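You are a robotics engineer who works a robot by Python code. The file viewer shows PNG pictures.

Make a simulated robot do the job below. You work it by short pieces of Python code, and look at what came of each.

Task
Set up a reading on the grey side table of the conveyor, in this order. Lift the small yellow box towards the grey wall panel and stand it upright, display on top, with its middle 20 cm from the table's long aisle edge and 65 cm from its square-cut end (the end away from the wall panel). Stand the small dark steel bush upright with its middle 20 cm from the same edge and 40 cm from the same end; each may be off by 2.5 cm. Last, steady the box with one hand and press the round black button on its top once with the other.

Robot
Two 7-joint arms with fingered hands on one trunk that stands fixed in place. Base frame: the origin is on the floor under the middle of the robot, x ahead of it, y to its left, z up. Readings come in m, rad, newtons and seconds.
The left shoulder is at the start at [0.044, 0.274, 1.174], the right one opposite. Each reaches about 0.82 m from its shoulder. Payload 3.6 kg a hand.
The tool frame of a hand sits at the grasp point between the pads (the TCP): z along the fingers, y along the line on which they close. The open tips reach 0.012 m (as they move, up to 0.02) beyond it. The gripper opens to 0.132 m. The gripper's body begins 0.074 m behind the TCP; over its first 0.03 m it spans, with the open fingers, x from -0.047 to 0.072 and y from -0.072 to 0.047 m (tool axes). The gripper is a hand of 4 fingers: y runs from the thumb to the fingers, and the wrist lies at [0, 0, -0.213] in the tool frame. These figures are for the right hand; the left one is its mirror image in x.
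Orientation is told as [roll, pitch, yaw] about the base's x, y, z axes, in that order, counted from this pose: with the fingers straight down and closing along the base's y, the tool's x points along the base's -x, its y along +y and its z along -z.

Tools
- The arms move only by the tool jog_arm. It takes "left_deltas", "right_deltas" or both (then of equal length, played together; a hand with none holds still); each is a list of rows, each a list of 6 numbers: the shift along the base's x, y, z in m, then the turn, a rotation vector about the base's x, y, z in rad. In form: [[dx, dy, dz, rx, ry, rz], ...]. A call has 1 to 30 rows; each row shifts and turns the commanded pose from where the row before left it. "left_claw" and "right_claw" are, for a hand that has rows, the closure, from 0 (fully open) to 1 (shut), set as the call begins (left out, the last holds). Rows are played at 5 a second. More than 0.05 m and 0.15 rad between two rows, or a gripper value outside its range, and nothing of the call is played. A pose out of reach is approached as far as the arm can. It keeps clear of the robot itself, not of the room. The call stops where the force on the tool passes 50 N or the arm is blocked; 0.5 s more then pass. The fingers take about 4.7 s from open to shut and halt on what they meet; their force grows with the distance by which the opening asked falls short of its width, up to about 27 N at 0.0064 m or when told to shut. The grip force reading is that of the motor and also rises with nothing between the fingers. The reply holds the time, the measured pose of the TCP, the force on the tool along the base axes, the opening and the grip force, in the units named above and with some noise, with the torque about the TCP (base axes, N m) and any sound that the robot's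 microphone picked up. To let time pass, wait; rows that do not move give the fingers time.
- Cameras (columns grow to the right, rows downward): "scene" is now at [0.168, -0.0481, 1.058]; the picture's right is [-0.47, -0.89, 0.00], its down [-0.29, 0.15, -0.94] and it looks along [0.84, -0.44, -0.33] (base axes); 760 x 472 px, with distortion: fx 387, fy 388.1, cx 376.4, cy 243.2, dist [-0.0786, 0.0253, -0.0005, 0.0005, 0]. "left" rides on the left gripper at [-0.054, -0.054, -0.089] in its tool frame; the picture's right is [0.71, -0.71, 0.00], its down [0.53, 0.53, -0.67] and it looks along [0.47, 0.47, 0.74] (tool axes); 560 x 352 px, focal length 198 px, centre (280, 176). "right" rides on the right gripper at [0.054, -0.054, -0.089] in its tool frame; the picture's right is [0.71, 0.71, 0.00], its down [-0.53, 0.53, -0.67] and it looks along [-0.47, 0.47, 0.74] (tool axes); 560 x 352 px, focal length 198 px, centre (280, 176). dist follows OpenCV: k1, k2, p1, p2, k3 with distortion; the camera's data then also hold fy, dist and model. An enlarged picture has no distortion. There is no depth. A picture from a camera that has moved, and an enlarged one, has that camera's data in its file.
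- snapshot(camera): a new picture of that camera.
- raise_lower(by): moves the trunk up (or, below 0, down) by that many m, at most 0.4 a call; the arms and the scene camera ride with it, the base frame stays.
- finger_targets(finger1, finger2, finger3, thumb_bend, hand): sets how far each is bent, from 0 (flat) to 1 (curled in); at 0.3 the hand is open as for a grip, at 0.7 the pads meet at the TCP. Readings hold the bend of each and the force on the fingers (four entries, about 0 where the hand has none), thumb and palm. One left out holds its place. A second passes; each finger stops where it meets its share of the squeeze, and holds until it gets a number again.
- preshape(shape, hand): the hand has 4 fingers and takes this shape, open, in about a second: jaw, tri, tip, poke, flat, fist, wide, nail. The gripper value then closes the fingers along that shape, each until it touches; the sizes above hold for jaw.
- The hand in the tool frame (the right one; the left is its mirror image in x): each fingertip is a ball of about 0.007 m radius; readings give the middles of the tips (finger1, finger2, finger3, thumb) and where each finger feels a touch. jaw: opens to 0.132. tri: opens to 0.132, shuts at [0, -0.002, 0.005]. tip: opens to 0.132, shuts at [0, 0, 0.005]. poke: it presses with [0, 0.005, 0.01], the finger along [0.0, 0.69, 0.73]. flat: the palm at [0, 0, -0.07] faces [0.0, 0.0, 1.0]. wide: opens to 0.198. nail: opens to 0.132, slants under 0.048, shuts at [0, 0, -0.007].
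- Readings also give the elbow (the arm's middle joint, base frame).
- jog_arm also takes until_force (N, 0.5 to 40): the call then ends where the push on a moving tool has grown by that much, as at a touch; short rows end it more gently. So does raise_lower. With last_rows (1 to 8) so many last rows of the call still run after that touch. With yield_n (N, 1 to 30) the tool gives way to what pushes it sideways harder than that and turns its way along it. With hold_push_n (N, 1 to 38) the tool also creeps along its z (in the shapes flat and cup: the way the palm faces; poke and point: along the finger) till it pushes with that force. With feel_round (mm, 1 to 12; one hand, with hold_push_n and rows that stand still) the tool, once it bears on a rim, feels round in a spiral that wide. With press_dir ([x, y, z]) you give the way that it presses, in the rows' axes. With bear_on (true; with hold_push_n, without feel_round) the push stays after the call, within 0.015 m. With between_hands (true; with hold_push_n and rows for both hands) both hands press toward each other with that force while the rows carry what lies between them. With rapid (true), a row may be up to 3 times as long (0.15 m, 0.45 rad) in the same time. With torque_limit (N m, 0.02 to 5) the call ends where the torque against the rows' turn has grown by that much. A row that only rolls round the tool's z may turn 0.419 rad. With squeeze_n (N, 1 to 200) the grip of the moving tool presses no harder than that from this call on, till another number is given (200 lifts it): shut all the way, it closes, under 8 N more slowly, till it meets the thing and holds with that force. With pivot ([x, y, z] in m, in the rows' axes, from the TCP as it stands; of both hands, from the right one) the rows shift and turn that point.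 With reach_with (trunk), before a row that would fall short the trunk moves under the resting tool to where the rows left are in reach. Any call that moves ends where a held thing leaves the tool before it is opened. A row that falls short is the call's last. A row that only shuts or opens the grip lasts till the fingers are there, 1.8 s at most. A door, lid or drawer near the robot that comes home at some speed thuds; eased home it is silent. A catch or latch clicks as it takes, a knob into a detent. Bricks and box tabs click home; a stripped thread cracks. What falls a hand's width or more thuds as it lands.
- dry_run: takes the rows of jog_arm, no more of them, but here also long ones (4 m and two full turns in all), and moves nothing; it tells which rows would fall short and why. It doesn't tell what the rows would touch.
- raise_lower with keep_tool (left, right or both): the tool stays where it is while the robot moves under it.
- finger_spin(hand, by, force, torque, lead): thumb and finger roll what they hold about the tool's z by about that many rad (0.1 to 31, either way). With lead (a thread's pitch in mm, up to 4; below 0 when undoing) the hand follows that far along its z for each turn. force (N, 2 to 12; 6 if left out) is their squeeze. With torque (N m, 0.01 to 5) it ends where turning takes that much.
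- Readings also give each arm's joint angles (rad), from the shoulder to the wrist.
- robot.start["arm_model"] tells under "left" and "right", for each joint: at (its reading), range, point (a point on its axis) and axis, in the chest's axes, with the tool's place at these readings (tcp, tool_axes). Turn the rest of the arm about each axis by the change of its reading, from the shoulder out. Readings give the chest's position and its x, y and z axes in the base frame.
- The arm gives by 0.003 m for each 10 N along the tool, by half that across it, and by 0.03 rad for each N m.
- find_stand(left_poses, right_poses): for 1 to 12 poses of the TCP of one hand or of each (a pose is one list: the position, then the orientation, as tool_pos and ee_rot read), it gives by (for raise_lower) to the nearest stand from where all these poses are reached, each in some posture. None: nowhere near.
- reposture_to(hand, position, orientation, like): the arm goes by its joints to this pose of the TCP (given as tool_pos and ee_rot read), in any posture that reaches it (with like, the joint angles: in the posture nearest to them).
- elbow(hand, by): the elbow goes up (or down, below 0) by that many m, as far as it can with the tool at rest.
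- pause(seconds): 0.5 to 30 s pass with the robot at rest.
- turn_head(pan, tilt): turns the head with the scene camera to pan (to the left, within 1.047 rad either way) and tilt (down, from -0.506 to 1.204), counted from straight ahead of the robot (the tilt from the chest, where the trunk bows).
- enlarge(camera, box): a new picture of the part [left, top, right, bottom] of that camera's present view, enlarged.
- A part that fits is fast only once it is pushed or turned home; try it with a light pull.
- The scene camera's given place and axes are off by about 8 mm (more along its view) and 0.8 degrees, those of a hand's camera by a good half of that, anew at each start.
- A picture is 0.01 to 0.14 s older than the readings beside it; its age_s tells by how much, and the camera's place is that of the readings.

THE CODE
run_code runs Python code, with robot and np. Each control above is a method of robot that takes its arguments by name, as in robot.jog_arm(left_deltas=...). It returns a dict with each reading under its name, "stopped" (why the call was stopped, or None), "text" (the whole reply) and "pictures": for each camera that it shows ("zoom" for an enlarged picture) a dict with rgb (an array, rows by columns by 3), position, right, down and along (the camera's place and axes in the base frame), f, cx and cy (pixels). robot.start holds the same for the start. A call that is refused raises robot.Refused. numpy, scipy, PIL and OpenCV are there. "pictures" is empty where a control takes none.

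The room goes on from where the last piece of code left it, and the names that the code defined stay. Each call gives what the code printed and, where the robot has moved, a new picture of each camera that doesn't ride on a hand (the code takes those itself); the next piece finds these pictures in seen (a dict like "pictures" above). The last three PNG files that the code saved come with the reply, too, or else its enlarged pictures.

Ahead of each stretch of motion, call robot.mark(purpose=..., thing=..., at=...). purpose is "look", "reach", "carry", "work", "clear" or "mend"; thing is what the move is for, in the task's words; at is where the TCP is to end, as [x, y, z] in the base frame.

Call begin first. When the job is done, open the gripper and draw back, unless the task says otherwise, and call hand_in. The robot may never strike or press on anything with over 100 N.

Request:
begin()

```text
The code runs in /workdir/runs/start0.
time: 0.0
left_tool_pos: [0.4193, -0.0053, 1.1939]
left_ee_rot: [0.001, 0.001, 0.0]
left_wrist_force: [0.5, 1.0, 0.7]
left_wrist_torque: [-0.02, -0.02, -0.04]
left_opening: 0.1317
left_gripper_force: 0.0
left_shape: jaw
left_bend: [0.3, 0.3, 0.3, 0.3]
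left_finger forces: [0.1, 0.0, 0.0, 0.0, 0.0, 0.1]
left_fingertips: [[-0.0726, 0.0, 0.0054], [0.0001, 0.0725, 0.0047], [0.0728, -0.0002, 0.005], [-0.0011, -0.0731, 0.0063]]
left_joint angles: [2.124, 0.492, -1.306, 1.243, -1.051, 1.765, -0.304]
left_elbow: [0.3128, 0.2555, 1.3383]
right_tool_pos: [0.272, -0.3619, 1.2422]
right_ee_rot: [-0.001, 0.0, 0.0]
right_wrist_force: [-1.4, -0.8, 0.5]
right_wrist_torque: [0.02, -0.03, 0.0]
right_opening: 0.1318
right_gripper_force: 0.0
right_shape: jaw
right_bend: [0.3, 0.3, 0.3, 0.3]
right_finger forces: [0.1, 0.1, 0.0, 0.0, 0.0, 0.0]
right_fingertips: [[0.0721, 0.0, 0.0055], [0.0005, 0.0718, 0.0049], [-0.0725, 0.0006, 0.0052], [0.0001, -0.0722, 0.0045]]
right_joint angles: [0.335, 2.517, 0.155, 1.888, -0.527, 1.676, 1.977]
right_elbow: [0.003, -0.4602, 1.4029]
trunk travel left (down, up): [-0.422, 0.254]
chest position: [0.007, 0.0008, 1.1432]
chest axes: [[0.9995, 0.0, -0.0303], [0.0, 1.0, 0.0], [0.0303, 0.0, 0.9995]]
head pan, tilt: [-0.483, 0.333]
at 0 s; pictures: scene
```

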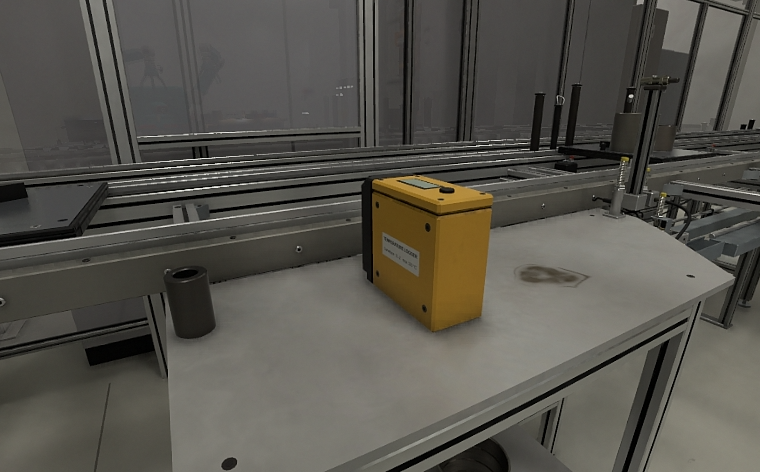

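```python
import json
from PIL import Image
print({k:v for k,v in robot.start.items() if k not in('pictures','text')})
p=robot.start['pictures']['scene']
print({k:v for k,v in p.items() if k!='rgb'})
def save(p,name,s=1):
    im=Image.fromarray(np.asarray(p['rgb']).astype(np.uint8))
    if s!=1: im=im.resize((int(im.width*s),int(im.height*s)),Image.LANCZOS)
    im.save(name)
S0=p
save(p,'s0.png',2)
L0=robot.snapshot(camera='left')['pictures']['left']; save(L0,'l0.png',2)
R0=robot.snapshot(camera='right')['pictures']['right']; save(R0,'r0.png',2)
print({k:v for k,v in L0.items() if k!='rgb'})
print({k:v for k,v in R0.items() if k!='rgb'})
```

```text
{'stopped': None, 'time': 0.0, 'left_tool_pos': [0.4193, -0.0053, 1.1939], 'left_ee_rot': [0.001, 0.001, 0.0], 'left_wrist_force': [0.5, 1.0, 0.7], 'left_wrist_torque': [-0.02, -0.02, -0.04], 'left_opening': 0.1317, 'left_gripper_force': 0.0, 'left_shape': 'jaw', 'left_bend': [0.3, 0.3, 0.3, 0.3], 'left_finger forces': [0.1, 0.0, 0.0, 0.0, 0.0, 0.1], 'left_fingertips': [[-0.0726, 0.0, 0.0054], [0.0001, 0.0725, 0.0047], [0.0728, -0.0002, 0.005], [-0.0011, -0.0731, 0.0063]], 'left_joint angles': [2.124, 0.492, -1.306, 1.243, -1.051, 1.765, -0.304], 'left_elbow': [0.3128, 0.2555, 1.3383], 'right_tool_pos': [0.272, -0.3619, 1.2422], 'right_ee_rot': [-0.001, 0.0, 0.0], 'right_wrist_force': [-1.4, -0.8, 0.5], 'right_wrist_torque': [0.02, -0.03, 0.0], 'right_opening': 0.1318, 'right_gripper_force': 0.0, 'right_shape': 'jaw', 'right_bend': [0.3, 0.3, 0.3, 0.3], 'right_finger forces': [0.1, 0.1, 0.0, 0.0, 0.0, 0.0], 'right_fingertips': [[0.0721, 0.0, 0.0055], [0.0005, 0.0718, 0.0049], [-0.0725, 0.0006, 0.0052], [0.0001, -0.0722, 0.0045]], 'right_joint angles': [0.335, 2.517, 0.155, 1.888, -0.527, 1.676, 1.977], 'right_elbow': [0.003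, -0.4602, 1.4029], 'trunk travel left (down, up)': [-0.422, 0.254], 'chest position': [0.007, 0.0008, 1.1432], 'chest axes': [[0.9995, 0.0, -0.0303], [0.0, 1.0, 0.0], [0.0303, 0.0, 0.9995]], 'head pan, tilt': [-0.483, 0.333], 'arm_model': {'left': {'at': [2.12441, 0.49183, -1.30568, 1.24215, -1.04982, 1.76488, -0.30351], 'range': [[-1.15192, 2.96706], [-0.40143, 2.56563], [-2.56563, 2.56563], [0.03491, 2.51327], [-2.86234, 2.86234], [-2.00713, 2.00713], [-3.00197, 3.00197]], 'point': [[0.0192, 0.2146, 0.0015], [0.0363, 0.2736, 0.0308], [0.1144, 0.2764, 0.0823], [0.2972, 0.2537, 0.2031], [0.3466, 0.1777, 0.2366], [0.4028, -0.0057, 0.2761], [0.4045, -0.0057, 0.2212]], 'axis': [[0.0002, -0.9554, -0.2955], [-0.5263, -0.2513, 0.8123], [-0.8347, -0.0297, -0.55], [0.5504, -0.0109, -0.8348], [-0.2872, 0.9364, -0.2017], [0.9539, 0.2988, 0.0288], [-0.0302, 0.0001, 0.9995]], 'slides': [False, False, False, False, False, False, False], 'tcp': [0.4093, -0.0057, 0.0633], 'tool_axes': [[-0.9995, 0.0, -0.0302], [0.0, 1.0, -0.0001], [0.0302, -0.0001, -0.9995]]}, 'right': {'at': [0.33458, 2.51607, 0.15516, 1.88775, -0.52691, 1.67552, 1.97781], 'range': [[-1.15192, 2.96706], [-0.40143, 2.56563], [-2.56563, 2.56563], [0.03491, 2.51327], [-2.86234, 2.86234], [-2.00713, 2.00713], [-3.00197, 3.00197]], 'point': [[0.0192, -0.2145, 0.0015], [0.0258, -0.2822, 0.0026], [0.0073, -0.338, 0.0754], [-0.01, -0.4616, 0.257], [0.0765, -0.4398, 0.2944], [0.2546, -0.3627, 0.3202], [0.2563, -0.3627, 0.2653]], 'axis': [[-0.0002, -0.9553, 0.2956], [-0.9443, -0.097, -0.3143], [-0.198, -0.5954, 0.7787], [-0.4055, 0.773, 0.4879], [0.9097, 0.3938, 0.1321], [-0.3958, 0.9183, -0.0121], [0.0304, -0.0001, -0.9995]], 'slides': [False, False, False, False, False, False, False], 'tcp': [0.2611, -0.3627, 0.1074], 'tool_axes':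 [[-0.9995, 0.0, -0.0304], [0.0, 1.0, -0.0001], [0.0304, -0.0001, -0.9995]]}}}
{'position': array([ 0.168 , -0.0481,  1.058 ]), 'right': array([-4.653e-01, -8.852e-01,  3.000e-04]), 'down': array([-0.2909,  0.1526, -0.9445]), 'along': array([ 0.836 , -0.4395, -0.3285]), 'f': 387.0, 'cx': 376.4, 'cy': 243.2, 'fy': 388.1, 'dist': array([-0.0786,  0.0253, -0.0005,  0.0005,  0.    ]), 'model': 'radial', 'age_s': 0.044}
{'position': array([ 0.4721, -0.0597,  1.2825]), 'right': array([-7.073e-01, -7.069e-01, -4.000e-04]), 'down': array([-0.5262,  0.5262,  0.668 ]), 'along': array([-0.472 ,  0.4727, -0.7441]), 'f': 198.4, 'cx': 280.0, 'cy': 176.0, 'age_s': 0.044}
{'position': array([ 0.22  , -0.4163,  1.3316]), 'right': array([-7.072e-01,  7.070e-01, -2.000e-04]), 'down': array([0.5264, 0.5267, 0.6675]), 'along': array([ 0.4721,  0.472 , -0.7446]), 'f': 198.4, 'cx': 280.0, 'cy': 176.0, 'age_s': 0.015}
at 0 s; pictures: s0.png, l0.png, r0.png
```

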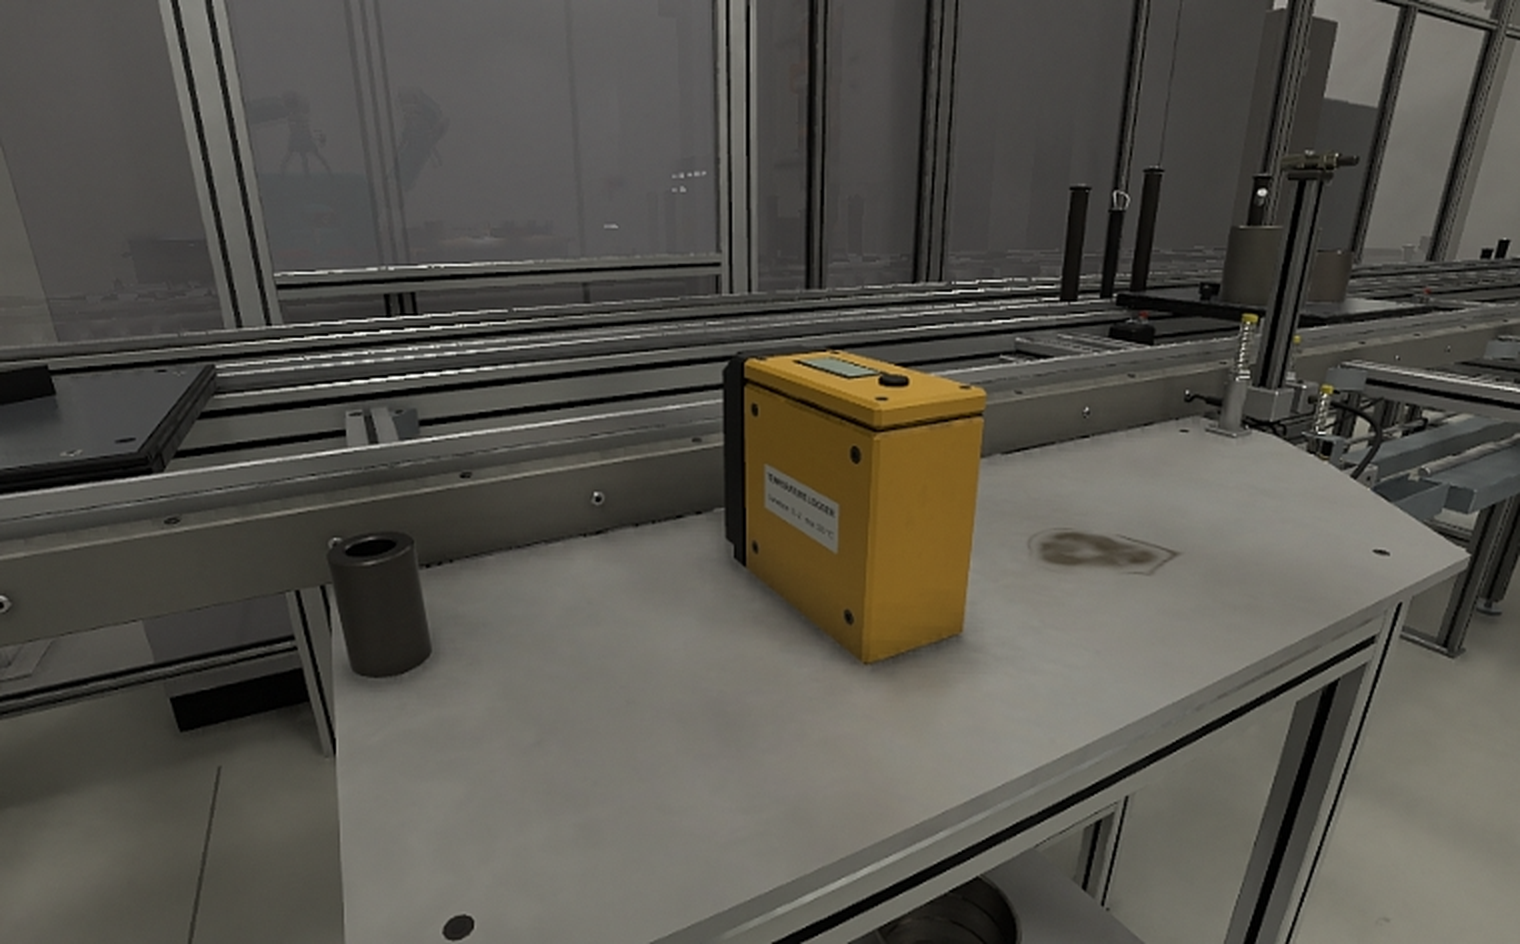

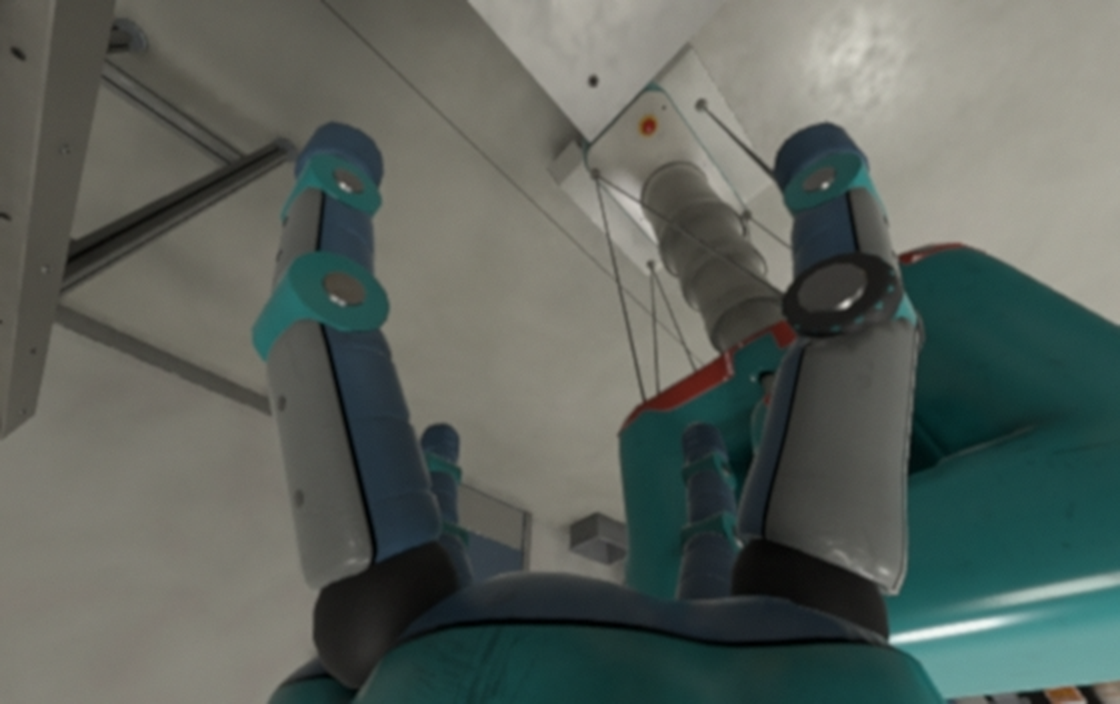

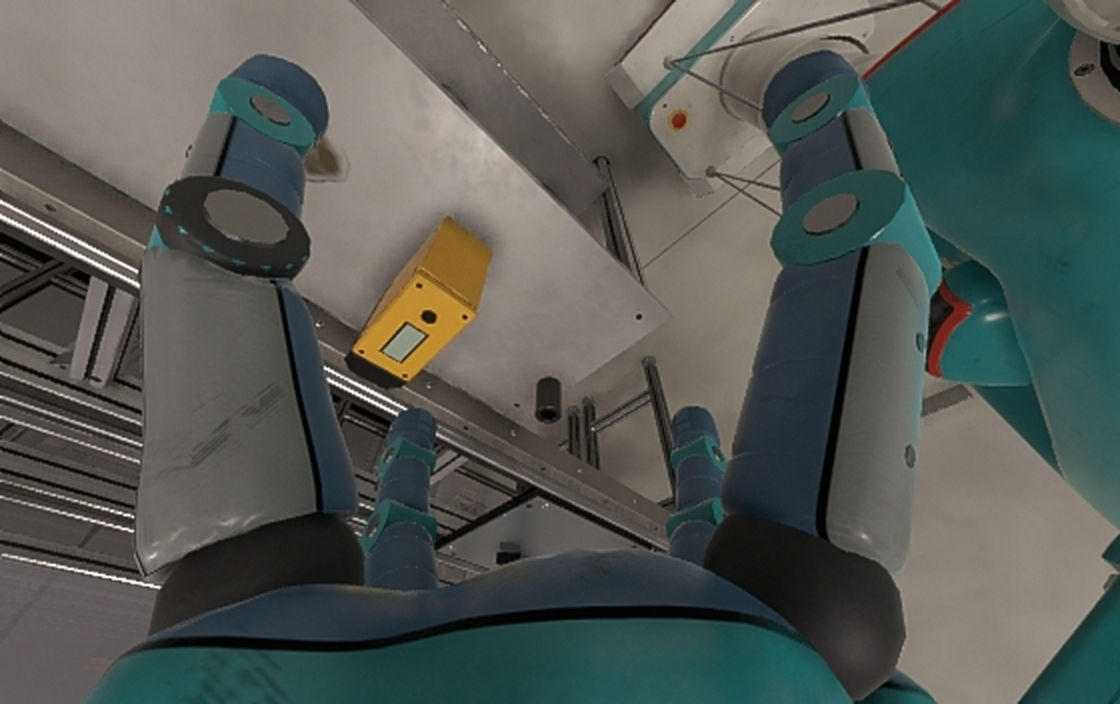

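```python
import cv2
def ray(p,u,v):
    fy=p.get('fy',p['f'])
    if 'dist' in p and p['dist'] is not None:
        K=np.array([[p['f'],0,p['cx']],[0,fy,p['cy']],[0,0,1]],float)
        x,y=cv2.undistortPoints(np.array([[[u,v]]],float),K,np.array(p['dist'],float))[0,0]
    else:
        x,y=(u-p['cx'])/p['f'],(v-p['cy'])/fy
    d=np.array(p['right'])*x+np.array(p['down'])*y+np.array(p['along'])
    return np.array(p['position'],float),d/np.linalg.norm(d)
def proj(p,X):
    d=np.array(X,float)-p['position']
    x,y,z=d@p['right'],d@p['down'],d@p['along']
    x/=z;y/=z
    if 'dist' in p and p['dist'] is not None:
        k1,k2,p1,p2,k3=p['dist'];r2=x*x+y*y
        q=1+k1*r2+k2*r2*r2+k3*r2**3
        x,y=x*q+2*p1*x*y+p2*(r2+2*x*x),y*q+p1*(r2+2*y*y)+2*p2*x*y
    return np.array([p['cx']+p['f']*x,p['cy']+p.get('fy',p['f'])*y])
def onz(p,u,v,z):
    o,d=ray(p,u,v);return o+d*(z-o[2])/d[2]
def tri(*obs):
    A=np.zeros((3,3));b=np.zeros(3);rs=[ray(*o) for o in obs]
    for o,d in rs:
        M=np.eye(3)-np.outer(d,d);A+=M;b+=M@o
    X=np.linalg.solve(A,b)
    return X,[round(float(np.linalg.norm(np.cross(X-o,d))),4) for o,d in rs]
def enl(cam,box,name):
    p=robot.enlarge(camera=cam,box=box)['pictures']['zoom']; save(p,name)
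    print(name,p['rgb'].shape,{k:v for k,v in p.items() if k!='rgb'})
    return p
np.set_printoptions(precision=4,suppress=True)
Z1=enl('scene',[330,160,530,340],'z1.png')
Z2=enl('right',[160,90,350,220],'z2.png')
Z3=enl('left',[220,0,380,100],'z3.png')
```

```text
z1.png (473, 760, 3) {'position': array([ 0.168 , -0.0481,  1.058 ]), 'right': array([-0.4653, -0.8852,  0.0003]), 'down': array([-0.2909,  0.1526, -0.9445]), 'along': array([ 0.836 , -0.4395, -0.3285]), 'f': 1002.8, 'cx': 238.2, 'cy': 218.1, 'age_s': 0.044}
z2.png (352, 560, 3) {'position': array([ 0.22  , -0.4163,  1.3316]), 'right': array([-0.7072,  0.707 , -0.0002]), 'down': array([0.5264, 0.5267, 0.6675]), 'along': array([ 0.4721,  0.472 , -0.7446]), 'f': 537.3, 'cx': 347.7, 'cy': 232.9, 'age_s': 0.015}
z3.png (352, 560, 3) {'position': array([ 0.4721, -0.0597,  1.2825]), 'right': array([-0.7073, -0.7069, -0.0004]), 'down': array([-0.5262,  0.5262,  0.668 ]), 'along': array([-0.472 ,  0.4727, -0.7441]), 'f': 694.6, 'cx': 210.0, 'cy': 616.0, 'age_s': 0.044}
at 0 s; pictures: z1.png, z2.png, z3.png
```

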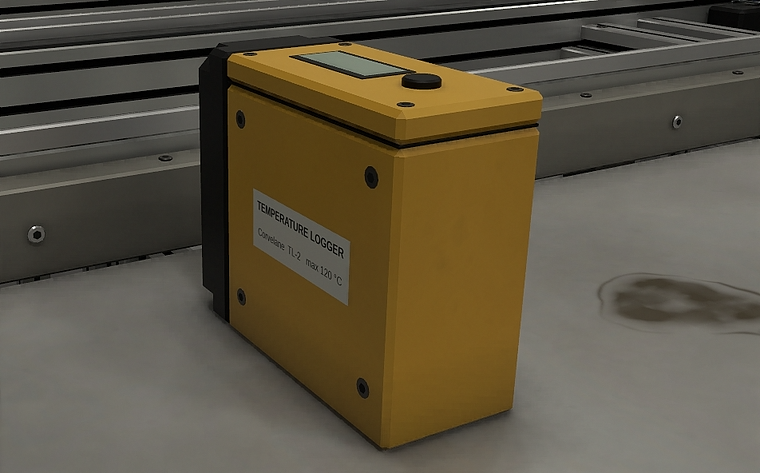

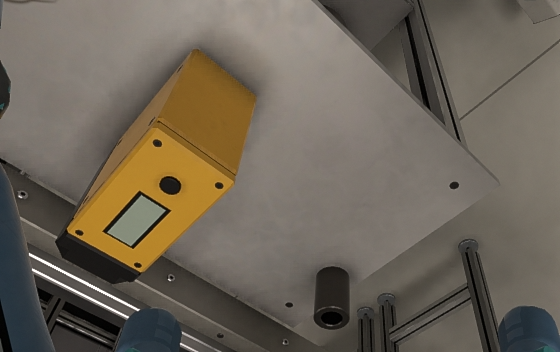

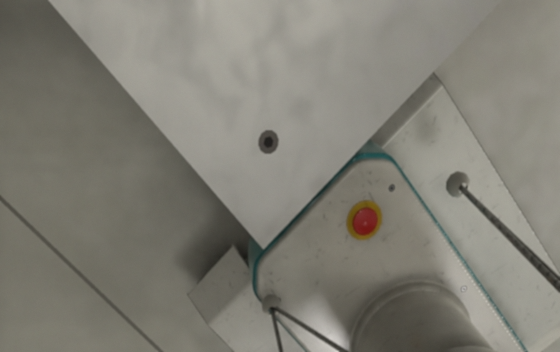

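```python
print('table screw',tri((S0,229.3,463.8),(Z2,454.5,185),(Z3,268,142)))
print(' pairs',tri((S0,229.3,463.8),(Z2,454.5,185)),tri((S0,229.3,463.8),(Z3,268,142)),tri((Z2,454.5,185),(Z3,268,142)))
print('corner',tri((Z2,499,183),(Z3,263,249)))
print('button',tri((Z1,422,78),(Z2,170.5,186)))
print('screw near-left',tri((Z1,405,104),(Z2,219.5,185.5)))
print('screw near-right',tri((Z1,515,89),(Z2,157.5,143.5)))
print('screw far-left',tri((Z1,250,54),(Z2,137.5,265)))
print('screw far-right',tri((Z1,345,44),(Z2,79,232.5)))
print('bottom near-left',tri((Z1,386,449),(Z2,256,95)))
print('bottom near-right',tri((Z1,511,409),(Z2,196,49)))
Z4=enl('scene',[140,250,250,350],'z4.png')
Z5=enl('right',[240,170,320,220],'z5.png')
Z6=enl('scene',[480,170,760,345],'z6.png')
```

```text
table screw (array([ 0.4056, -0.0445,  0.8079]), [0.0042, 0.0029, 0.0065])
 pairs (array([ 0.4052, -0.0487,  0.8098]), [0.0006, 0.0006]) (array([ 0.4044, -0.0434,  0.8117]), [0.0051, 0.0051]) (array([ 0.4057, -0.0398,  0.7997]), [0.0034, 0.0034])
corner (array([ 0.3657, -0.    ,  0.7963]), [0.0043, 0.0043])
button (array([ 0.5203, -0.3277,  0.9689]), [0.0022, 0.0022])
screw near-left (array([ 0.4927, -0.2979,  0.9658]), [0.002, 0.002])
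screw near-right (array([ 0.4934, -0.3577,  0.9661]), [0.0021, 0.0021])
screw far-left (array([ 0.6266, -0.2974,  0.966 ]), [0.0015, 0.0015])
screw far-right (array([ 0.627 , -0.3571,  0.9663]), [0.0019, 0.0019])
bottom near-left (array([ 0.4834, -0.2916,  0.8095]), [0.0025, 0.0025])
bottom near-right (array([ 0.4853, -0.3661,  0.8097]), [0.0016, 0.0016])
z4.png (473, 760, 3) {'position': array([ 0.168 , -0.0481,  1.058 ]), 'right': array([-0.4653, -0.8852,  0.0003]), 'down': array([-0.2909,  0.1526, -0.9445]), 'along': array([ 0.836 , -0.4395, -0.3285]), 'f': 1769.8, 'cx': 1230.5, 'cy': -31.3, 'age_s': 0.044}
z5.png (352, 560, 3) {'position': array([ 0.22  , -0.4163,  1.3316]), 'right': array([-0.7072,  0.707 , -0.0002]), 'down': array([0.5264, 0.5267, 0.6675]), 'along': array([ 0.4721,  0.472 , -0.7446]), 'f': 1389.1, 'cx': 280.0, 'cy': 43.0, 'age_s': 0.015}
z6.png (473, 760, 3) {'position': array([ 0.168 , -0.0481,  1.058 ]), 'right': array([-0.4653, -0.8852,  0.0003]), 'down': array([-0.2909,  0.1526, -0.9445]), 'along': array([ 0.836 , -0.4395, -0.3285]), 'f': 973.1, 'cx': -261.9, 'cy': 197.4, 'age_s': 0.044}
at 0 s; pictures: z4.png, z5.png, z6.png
```

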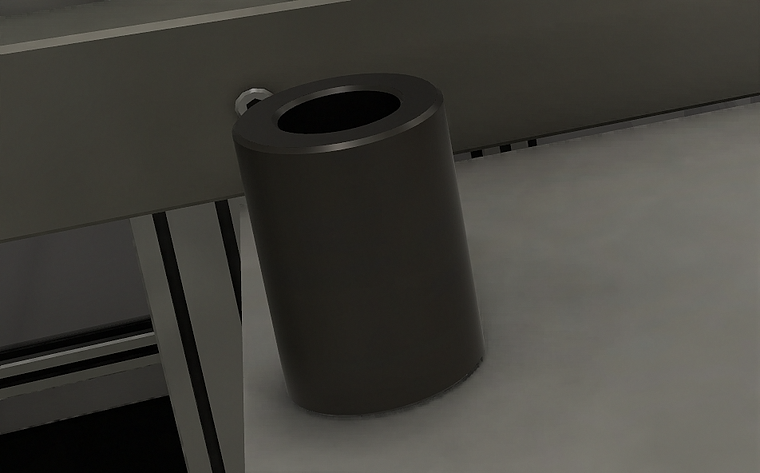

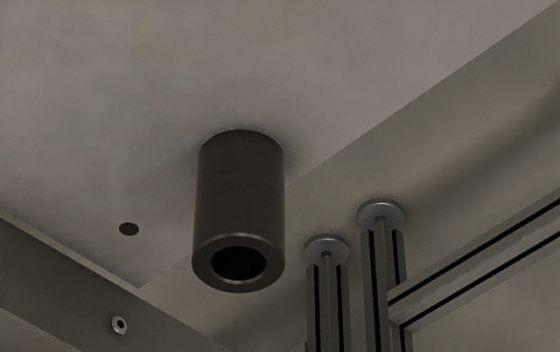

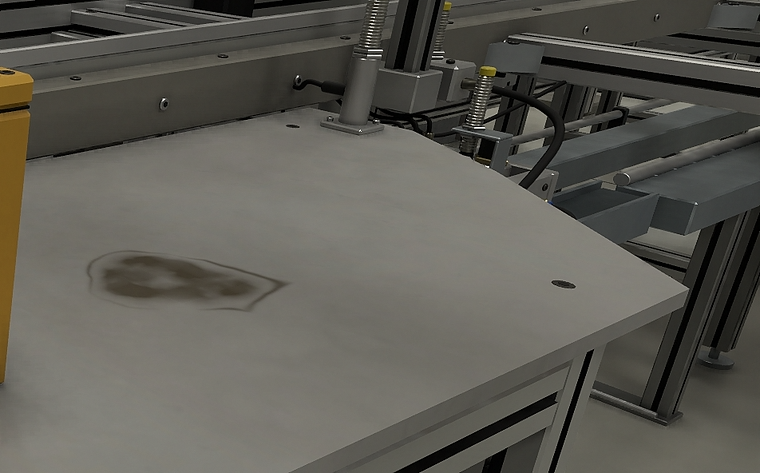

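```python
print('bush top',tri((Z4,339,112),(Z5,238.5,263)))
for zt in (0.800,0.809):
    print('zt',zt)
    for n,p,pts in [('S end edge',S0,[(172.5,470),(169,400),(167,340)]),('S aisle',S0,[(330,470),(500,388),(733,277)]),
      ('Z6',Z6,[(688,289),(292,471),(563,284),(293,126),(412,130),(500,173),(352,127),(185,278),(270,113),(50,157)]),
      ('Z2',Z2,[(499,183),(320,3),(365,279),(454.5,185),(289,304.5)]),
      ('R0',R0,[(176,1),(250,75),(335,158)]),
      ('Z5',Z5,[(140,288),(555,2),(128,229)]),
      ('Z3',Z3,[(263,249),(48,0),(500,0),(268,142)]),
      ('Z4',Z4,[(240,200),(243,470),(293,398),(484,356),(390,411)])]:
        print(n,[np.round(onz(p,u,v,zt)[:2],4).tolist() for u,v in pts])
```

```text
bush top (array([ 0.6265, -0.0397,  0.8808]), [0.0003, 0.0003])
zt 0.8
S end edge [[0.4286, -0.0079], [0.5147, -0.0071], [0.629, -0.0066]]
S aisle [[0.375, -0.1168], [0.3835, -0.2993], [0.3901, -0.8459]]
Z6 [[0.3872, -0.8455], [0.3806, -0.4393], [0.4281, -0.7842], [0.7577, -0.9998], [0.692, -1.0915], [0.5737, -1.0107], [0.7272, -1.0494], [0.5476, -0.5769], [0.8034, -1.0287], [0.7916, -0.699]]
Z2 [[0.3677, -0.0063], [0.3662, -0.3078], [0.6025, 0.0013], [0.4081, -0.0424], [0.7223, -0.0393]]
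R0 [[0.3709, -0.5611], [0.3725, -0.3688], [0.3707, -0.0068]]
Z5 [[0.7595, 0.0023], [0.4402, -0.0015], [0.723, -0.0389]]
Z3 [[0.3631, 0.0022], [0.5297, 0.002], [0.3636, -0.1641], [0.4029, -0.0377]]
Z4 [[0.772, -0.0048], [0.6065, -0.0058], [0.6361, -0.0174], [0.6348, -0.0639], [0.6177, -0.0394]]
zt 0.809
S end edge [[0.4195, -0.0093], [0.5026, -0.0085], [0.613, -0.008]]
S aisle [[0.3678, -0.1144], [0.376, -0.2905], [0.3824, -0.8181]]
Z6 [[0.3796, -0.8177], [0.3732, -0.4256], [0.419, -0.7585], [0.7371, -0.9666], [0.6737, -1.0551], [0.5596, -0.9771], [0.7077, -1.0145], [0.5343, -0.5585], [0.7813, -0.9945], [0.7698, -0.6763]]
Z2 [[0.3652, -0.0132], [0.3637, -0.3097], [0.596, -0.0058], [0.405, -0.0487], [0.7138, -0.0457]]
R0 [[0.3684, -0.5587], [0.3699, -0.3696], [0.3682, -0.0138]]
Z5 [[0.7504, -0.0048], [0.4364, -0.0085], [0.7145, -0.0453]]
Z3 [[0.3651, 0.001], [0.5287, 0.0009], [0.3656, -0.1621], [0.4042, -0.0382]]
Z4 [[0.7509, -0.0063], [0.5912, -0.0073], [0.6197, -0.0184], [0.6185, -0.0633], [0.602, -0.0397]]
at 0 s; pictures: none, as the robot has not moved
```

```python
from scipy.spatial.transform import Rotation as Rot
R_0=np.diag([-1.,1,-1])
def R_of(rpy): return Rot.from_euler('xyz',rpy).as_matrix()@R_0
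def rpy_of(R): return Rot.from_matrix(R@R_0.T).as_euler('xyz')
def frame(z,y):
    z=np.array(z,float);z/=np.linalg.norm(z);y=np.array(y,float);y-=z*(y@z);y/=np.linalg.norm(y)
    return np.c_[np.cross(y,z),y,z]
def fs(**k):
    try:
        r=robot.find_stand(**k);return r['text']
    except robot.Refused as e: return 'REF '+str(e)
print(fs(right_poses=[[0.567,-0.654,0.94,0,0,0],[0.567,-0.33,0.94,0,0,0]]))
for P in ([0.52,-0.62,0.95],[0.5,-0.55,0.95],[0.5,-0.5,0.95],[0.5,-0.45,0.95],[0.5,-0.40,0.95],[0.5,-0.3,0.95]):
    d=np.array(P)-[0.044,0.274,P[2]]
    print(P,fs(left_poses=[P+list(map(float,rpy_of(frame(d,[0,0,1]))))]))
r=robot.dry_run(left_deltas=[[0.1,-0.62,-0.2,-1.2,0,0]]);print(r['text'])
```

```text
by: None
[0.52, -0.62, 0.95] by: None
[0.5, -0.55, 0.95] by: None
[0.5, -0.5, 0.95] by: None
[0.5, -0.45, 0.95] by: None
[0.5, -0.4, 0.95] by: None
[0.5, -0.3, 0.95] by: -0.2
left hand would fall short: row 1 (row 1: the arm would meet the robot's body; short by 0.506 m and 0.925 rad; no clear posture reaches the last pose from here; with reach_with the robot looks for a place from which the rows are in reach)
left fingertips at the last pose, as now bent (base frame): [[0.591, -0.63, 0.993], [0.518, -0.604, 0.925], [0.445, -0.63, 0.993], [0.518, -0.657, 1.061]]
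at 0 s; pictures: scene
```

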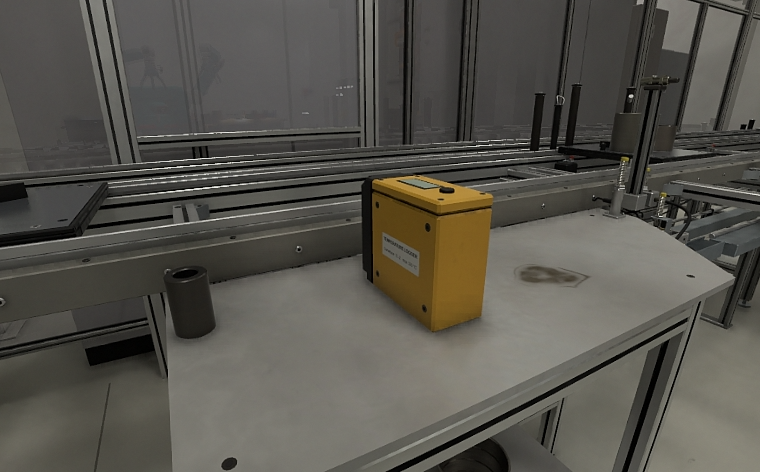

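```python
import time
t=time.time()
def pose(P,z,y): return [float(a) for a in P]+[float(a) for a in rpy_of(frame(z,y))]
print('R down',fs(right_poses=[[0.567,-0.654,0.94,0,0,0]]),fs(right_poses=[[0.567,-0.33,0.94,0,0,0]]),time.time()-t)
for x in (0.8,0.85,0.9,0.95,1.0,1.1):
    print(x,[fs(right_poses=[pose([x,-0.274,z],[1,0,0],[0,1,0])]) for z in (0.7,0.8,0.95,1.1,1.3)],time.time()-t)
r=robot.dry_run(right_deltas=[[0.295,-0.292,-0.3,0,0,0]]);print(r)
```

```text
R down by: None by: 0.0 0.11496901512145996
code6:7: UserWarning: Gimbal lock detected. Setting third angle to zero since it is not possible to uniquely determine all angles.
  print(x,[fs(right_poses=[pose([x,-0.274,z],[1,0,0],[0,1,0])]) for z in (0.7,0.8,0.95,1.1,1.3)],time.time()-t)
0.8 ['by: -0.4', 'by: -0.4', 'by: -0.3', 'by: -0.1', 'by: 0.1'] 0.4027862548828125
0.85 ['by: -0.4', 'by: -0.4', 'by: -0.3', 'by: None', 'by: None'] 0.666541576385498
0.9 ['by: -0.4', 'by: None', 'by: None', 'by: None', 'by: None'] 0.9166734218597412
0.95 ['by: None', 'by: None', 'by: None', 'by: None', 'by: None'] 1.1555402278900146
1.0 ['by: None', 'by: None', 'by: None', 'by: None', 'by: None'] 1.4854650497436523
1.1 ['by: None', 'by: None', 'by: None', 'by: None', 'by: None'] 1.7754676342010498
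{'stopped': None, 'text': 'right hand would fall short: row 1 (row 1: joint 1, 2 at its end (1 is at the shoulder); short by 0.138 m and 0.0 rad; no clear posture reaches the last pose from here; it does with the tool turned by [0.0, -0.524, 0.0] rad about the base axes; with reach_with the robot looks for a place from which the rows are in reach)\nright fingertips at the last pose, as now bent (base frame): [[0.494, -0.655, 0.939], [0.566, -0.583, 0.939], [0.638, -0.655, 0.939], [0.566, -0.728, 0.939]]', 'right hand would fall short': 'row 1 (row 1: joint 1, 2 at its end (1 is at the shoulder); short by 0.138 m and 0.0 rad; no clear posture reaches the last pose from here; it does with the tool turned by [0.0, -0.524, 0.0] rad about the base axes; with reach_with the robot looks for a place from which the rows are in reach)', 'right fingertips at the last pose, as now bent (base frame)': [[0.494, -0.655, 0.939], [0.566, -0.583, 0.939], [0.638, -0.655, 0.939], [0.566, -0.728, 0.939]], 'pictures': {}}
at 0 s; pictures: scene
```

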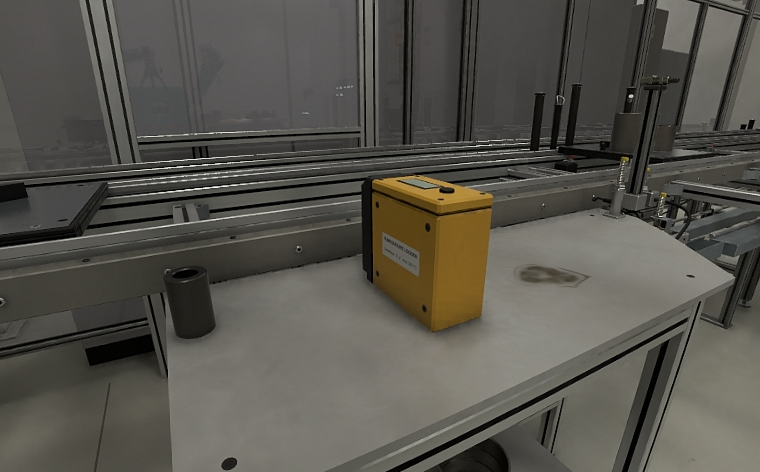

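```python
import warnings; warnings.filterwarnings('ignore')
Z7=enl('left',[200,200,360,300],'z7.png')
robot.mark(purpose='look',thing='grey wall panel and side table',at=[0.272,-0.362,1.242])
r=robot.turn_head(pan=-0.95,tilt=0.36); print(r['text'])
S1=robot.snapshot(camera='scene')['pictures']['scene']; save(S1,'s1.png',2)
print({k:v for k,v in S1.items() if k!='rgb'})
```

```text
z7.png (352, 560, 3) {'position': array([ 0.4721, -0.0597,  1.2825]), 'right': array([-0.7073, -0.7069, -0.0004]), 'down': array([-0.5262,  0.5262,  0.668 ]), 'along': array([-0.472 ,  0.4727, -0.7441]), 'f': 694.6, 'cx': 280.0, 'cy': -83.0, 'age_s': 0.044}
time: 1.3
left_tool_pos: [0.4192, -0.0048, 1.1936]
left_ee_rot: [0.001, 0.003, 0.0]
left_wrist_force: [-0.7, 0.1, 0.3]
left_wrist_torque: [-0.06, 0.02, -0.02]
left_opening: 0.1317
left_gripper_force: 0.2
left_shape: jaw
left_bend: [0.3, 0.3, 0.3, 0.3]
left_finger forces: [0.0, 0.1, 0.0, 0.0, 0.0, 0.0]
left_fingertips: [[-0.0726, 0.0, 0.0054], [0.0001, 0.0725, 0.0047], [0.0728, -0.0002, 0.005], [-0.0011, -0.0731, 0.0063]]
left_joint angles: [2.124, 0.494, -1.306, 1.244, -1.049, 1.765, -0.304]
left_elbow: [0.3128, 0.2555, 1.3383]
right_tool_pos: [0.2719, -0.3615, 1.242]
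right_ee_rot: [-0.001, 0.001, 0.0]
right_wrist_force: [0.2, -0.1, 0.0]
right_wrist_torque: [-0.02, 0.02, 0.03]
right_opening: 0.1318
right_gripper_force: 0.1
right_shape: jaw
right_bend: [0.3, 0.3, 0.3, 0.3]
right_finger forces: [0.0, 0.0, 0.0, 0.1, 0.0, 0.1]
right_fingertips: [[0.0721, 0.0, 0.0055], [0.0005, 0.0718, 0.0049], [-0.0725, 0.0006, 0.0052], [0.0001, -0.0722, 0.0045]]
right_joint angles: [0.333, 2.517, 0.155, 1.888, -0.525, 1.676, 1.979]
right_elbow: [0.0085, -0.4608, 1.4007]
trunk travel left (down, up): [-0.422, 0.254]
chest position: [0.007, 0.0007, 1.1432]
chest axes: [[0.9995, 0.0, -0.0303], [0.0, 1.0, 0.0], [0.0303, 0.0, 0.9995]]
head pan, tilt: [-0.949, 0.358]
{'position': array([ 0.1366, -0.0837,  1.0556]), 'right': array([-0.8129, -0.5825,  0.0005]), 'down': array([-0.2048,  0.285 , -0.9364]), 'along': array([ 0.5453, -0.7612, -0.351 ]), 'f': 387.0, 'cx': 376.4, 'cy': 243.2, 'fy': 388.1, 'dist': array([-0.0786,  0.0253, -0.0005,  0.0005,  0.    ]), 'model': 'radial', 'age_s': 0.026}
at 1 s; pictures: scene, z7.png, s1.png
```

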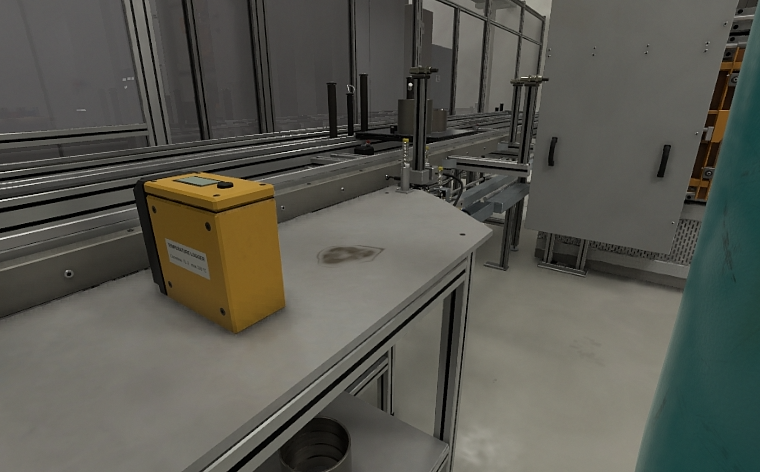

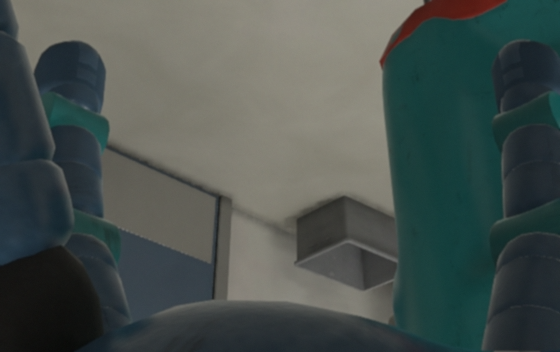

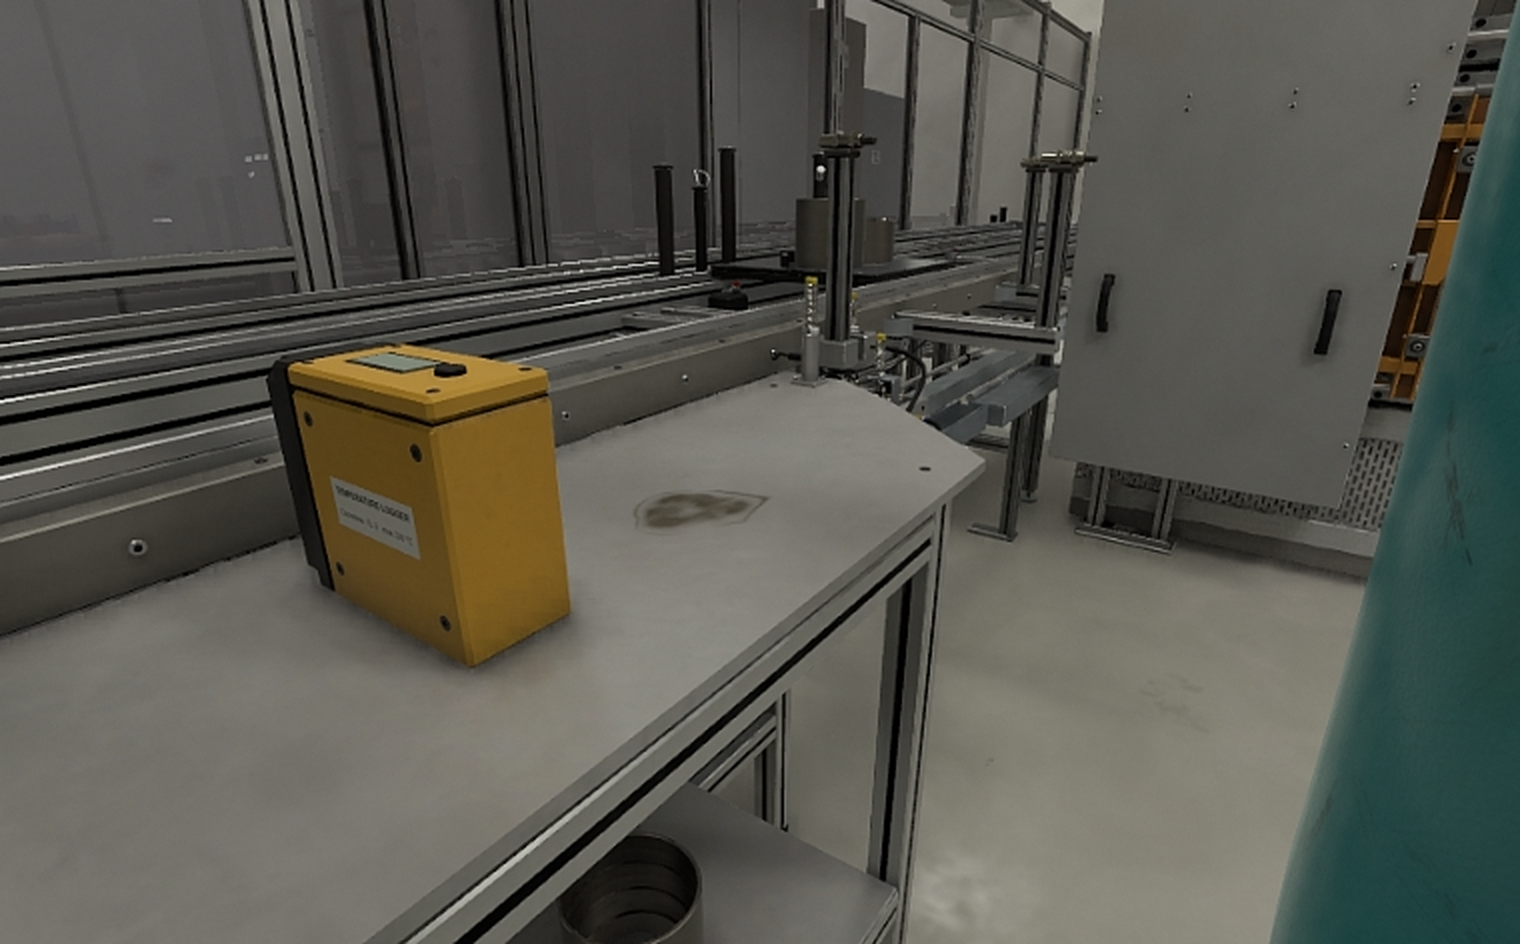

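```python
t=time.time()
def by_of(**k):
    try: return robot.find_stand(**k)['by']
    except robot.Refused as e: return 'REF '+str(e)
for z in (0.4,0.5,0.6,0.65,0.7,0.75,0.8,0.85,0.9,0.95,1.0,1.1,1.2,1.3,1.4):
    lo,hi=0.6,1.2;b=None
    for i in range(8):
        m=(lo+hi)/2;bb=by_of(right_poses=[pose([m,-0.274,z],[1,0,0.001],[0,1,0])])
        if bb is None: hi=m
        else: lo=m;b=bb
    print('right max x at z',z,round(lo,3),b)
print(time.time()-t)
sh=np.array([0.07,0.274]);d=np.array([0.55,-0.64])-sh;D=np.linalg.norm(d);d/=D;print('dist to box middle',D)
for z in (0.85,0.9,0.95,1.0):
    best=None
    for s in np.arange(0.96,0.6,-0.02):
        P=np.r_[sh+d*s,z]
        for zz in ([d[0],d[1],0],[0,-1,0],[d[0],d[1],-0.4],[d[0],d[1],0.3],[0.2,-1,-0.3]):
            for yy in ([0,0,1],[0,0,-1]):
                b=by_of(left_poses=[pose(P,zz,yy)])
                if b is not None: best=(round(s,2),P,zz,yy,b);break
            if best:break
        if best:break
    print(z,best,time.time()-t)
```

```text
right max x at z 0.4 0.792 -0.4
right max x at z 0.5 0.851 -0.4
right max x at z 0.6 0.884 -0.4
right max x at z 0.65 0.893 -0.4
right max x at z 0.7 0.9 -0.4
right max x at z 0.75 0.9 -0.4
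right max x at z 0.8 0.898 -0.4
right max x at z 0.85 0.888 -0.4
right max x at z 0.9 0.877 -0.4
right max x at z 0.95 0.86 -0.3
right max x at z 1.0 0.846 -0.3
right max x at z 1.1 0.825 -0.1
right max x at z 1.2 0.816 0.0
right max x at z 1.3 0.811 0.1
right max x at z 1.4 0.809 0.2
7.5276689529418945
dist to box middle 1.0323739632516893
0.85 (np.float64(0.7), array([ 0.3955, -0.3457,  0.85  ]), [0, -1, 0], [0, 0, 1], -0.3) 16.021964073181152
0.9 (np.float64(0.7), array([ 0.3955, -0.3457,  0.9   ]), [0, -1, 0], [0, 0, 1], -0.2) 25.522364854812622
0.95 (np.float64(0.7), array([ 0.3955, -0.3457,  0.95  ]), [0, -1, 0], [0, 0, 1], -0.2) 32.947587728500366
1.0 (np.float64(0.7), array([ 0.3955, -0.3457,  1.    ]), [0, -1, 0], [0, 0, 1], -0.2) 42.9365394115448
at 1 s; pictures: scene
```

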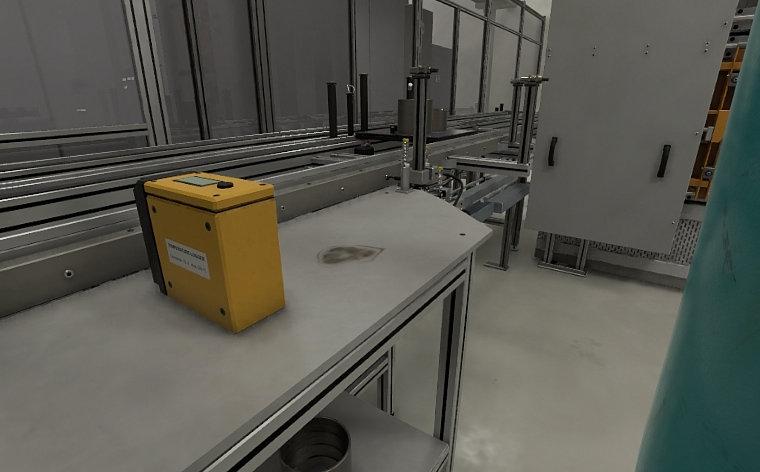

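```python
# finger geometry from the right hand camera, in tool axes
Rt=R_of([-0.001,0,0]);T=np.array([0.272,-0.3619,1.2422])
C=dict(position=np.array([0.054,-0.054,-0.089]),right=Rt.T@R0['right'],down=Rt.T@R0['down'],along=Rt.T@R0['along'],f=198.4,cx=280,cy=176)
print(Rt.T@(R0['position']-T))
for n,(u,v),yy in [('pin mid',(832,212),-0.009),('pin distal',(811,106),-0.008),('tip',(812,50),0),('inner prox top',(772,265),0),('inner prox base',(720,510),0),('outer prox top',(925,290),0),('outer base',(905,560),0),('inner mid',(780,170),0),('inner tip',(762,105),0)]:
    o,d=ray(C,u/2,v/2);print(n,o+d*(yy-o[1])/d[1])
Z8=enl('scene',[110,160,310,345],'z8.png')
Z9=enl('right',[165,105,255,200],'z9.png')
Z10=enl('scene',[140,160,280,225],'z10.png')
```

```text
[ 0.052  -0.0545 -0.0893]
pin mid [ 0.0656 -0.009  -0.0319]
pin distal [ 0.0774 -0.008   0.0007]
tip [ 0.0931 -0.      0.0407]
inner prox top [ 0.0556  0.     -0.0236]
inner prox base [ 0.0319  0.     -0.0623]
outer prox top [ 0.0675  0.     -0.045 ]
outer base [ 0.0487  0.     -0.0734]
inner mid [0.068 0.    0.002]
inner tip [0.077 0.    0.035]
z8.png (473, 760, 3) {'position': array([ 0.1366, -0.0837,  1.0556]), 'right': array([-0.8129, -0.5825,  0.0005]), 'down': array([-0.2048,  0.285 , -0.9364]), 'along': array([ 0.5453, -0.7612, -0.351 ]), 'f': 953.9, 'cx': 803.5, 'cy': 211.9, 'age_s': 0.026}
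z9.png (352, 560, 3) {'position': array([ 0.22  , -0.4158,  1.3314]), 'right': array([-0.7072,  0.707 ,  0.0002]), 'down': array([0.5268, 0.5268, 0.6671]), 'along': array([ 0.4716,  0.4719, -0.745 ]), 'f': 735.3, 'cx': 539.4, 'cy': 263.1, 'age_s': 0.03}
z10.png (473, 760, 3) {'position': array([ 0.1366, -0.0837,  1.0556]), 'right': array([-0.8129, -0.5825,  0.0005]), 'down': array([-0.2048,  0.285 , -0.9364]), 'along': array([ 0.5453, -0.7612, -0.351 ]), 'f': 2000.0, 'cx': 1260.5, 'cy': 504.1, 'age_s': 0.026}
at 1 s; pictures: z8.png, z9.png, z10.png
```

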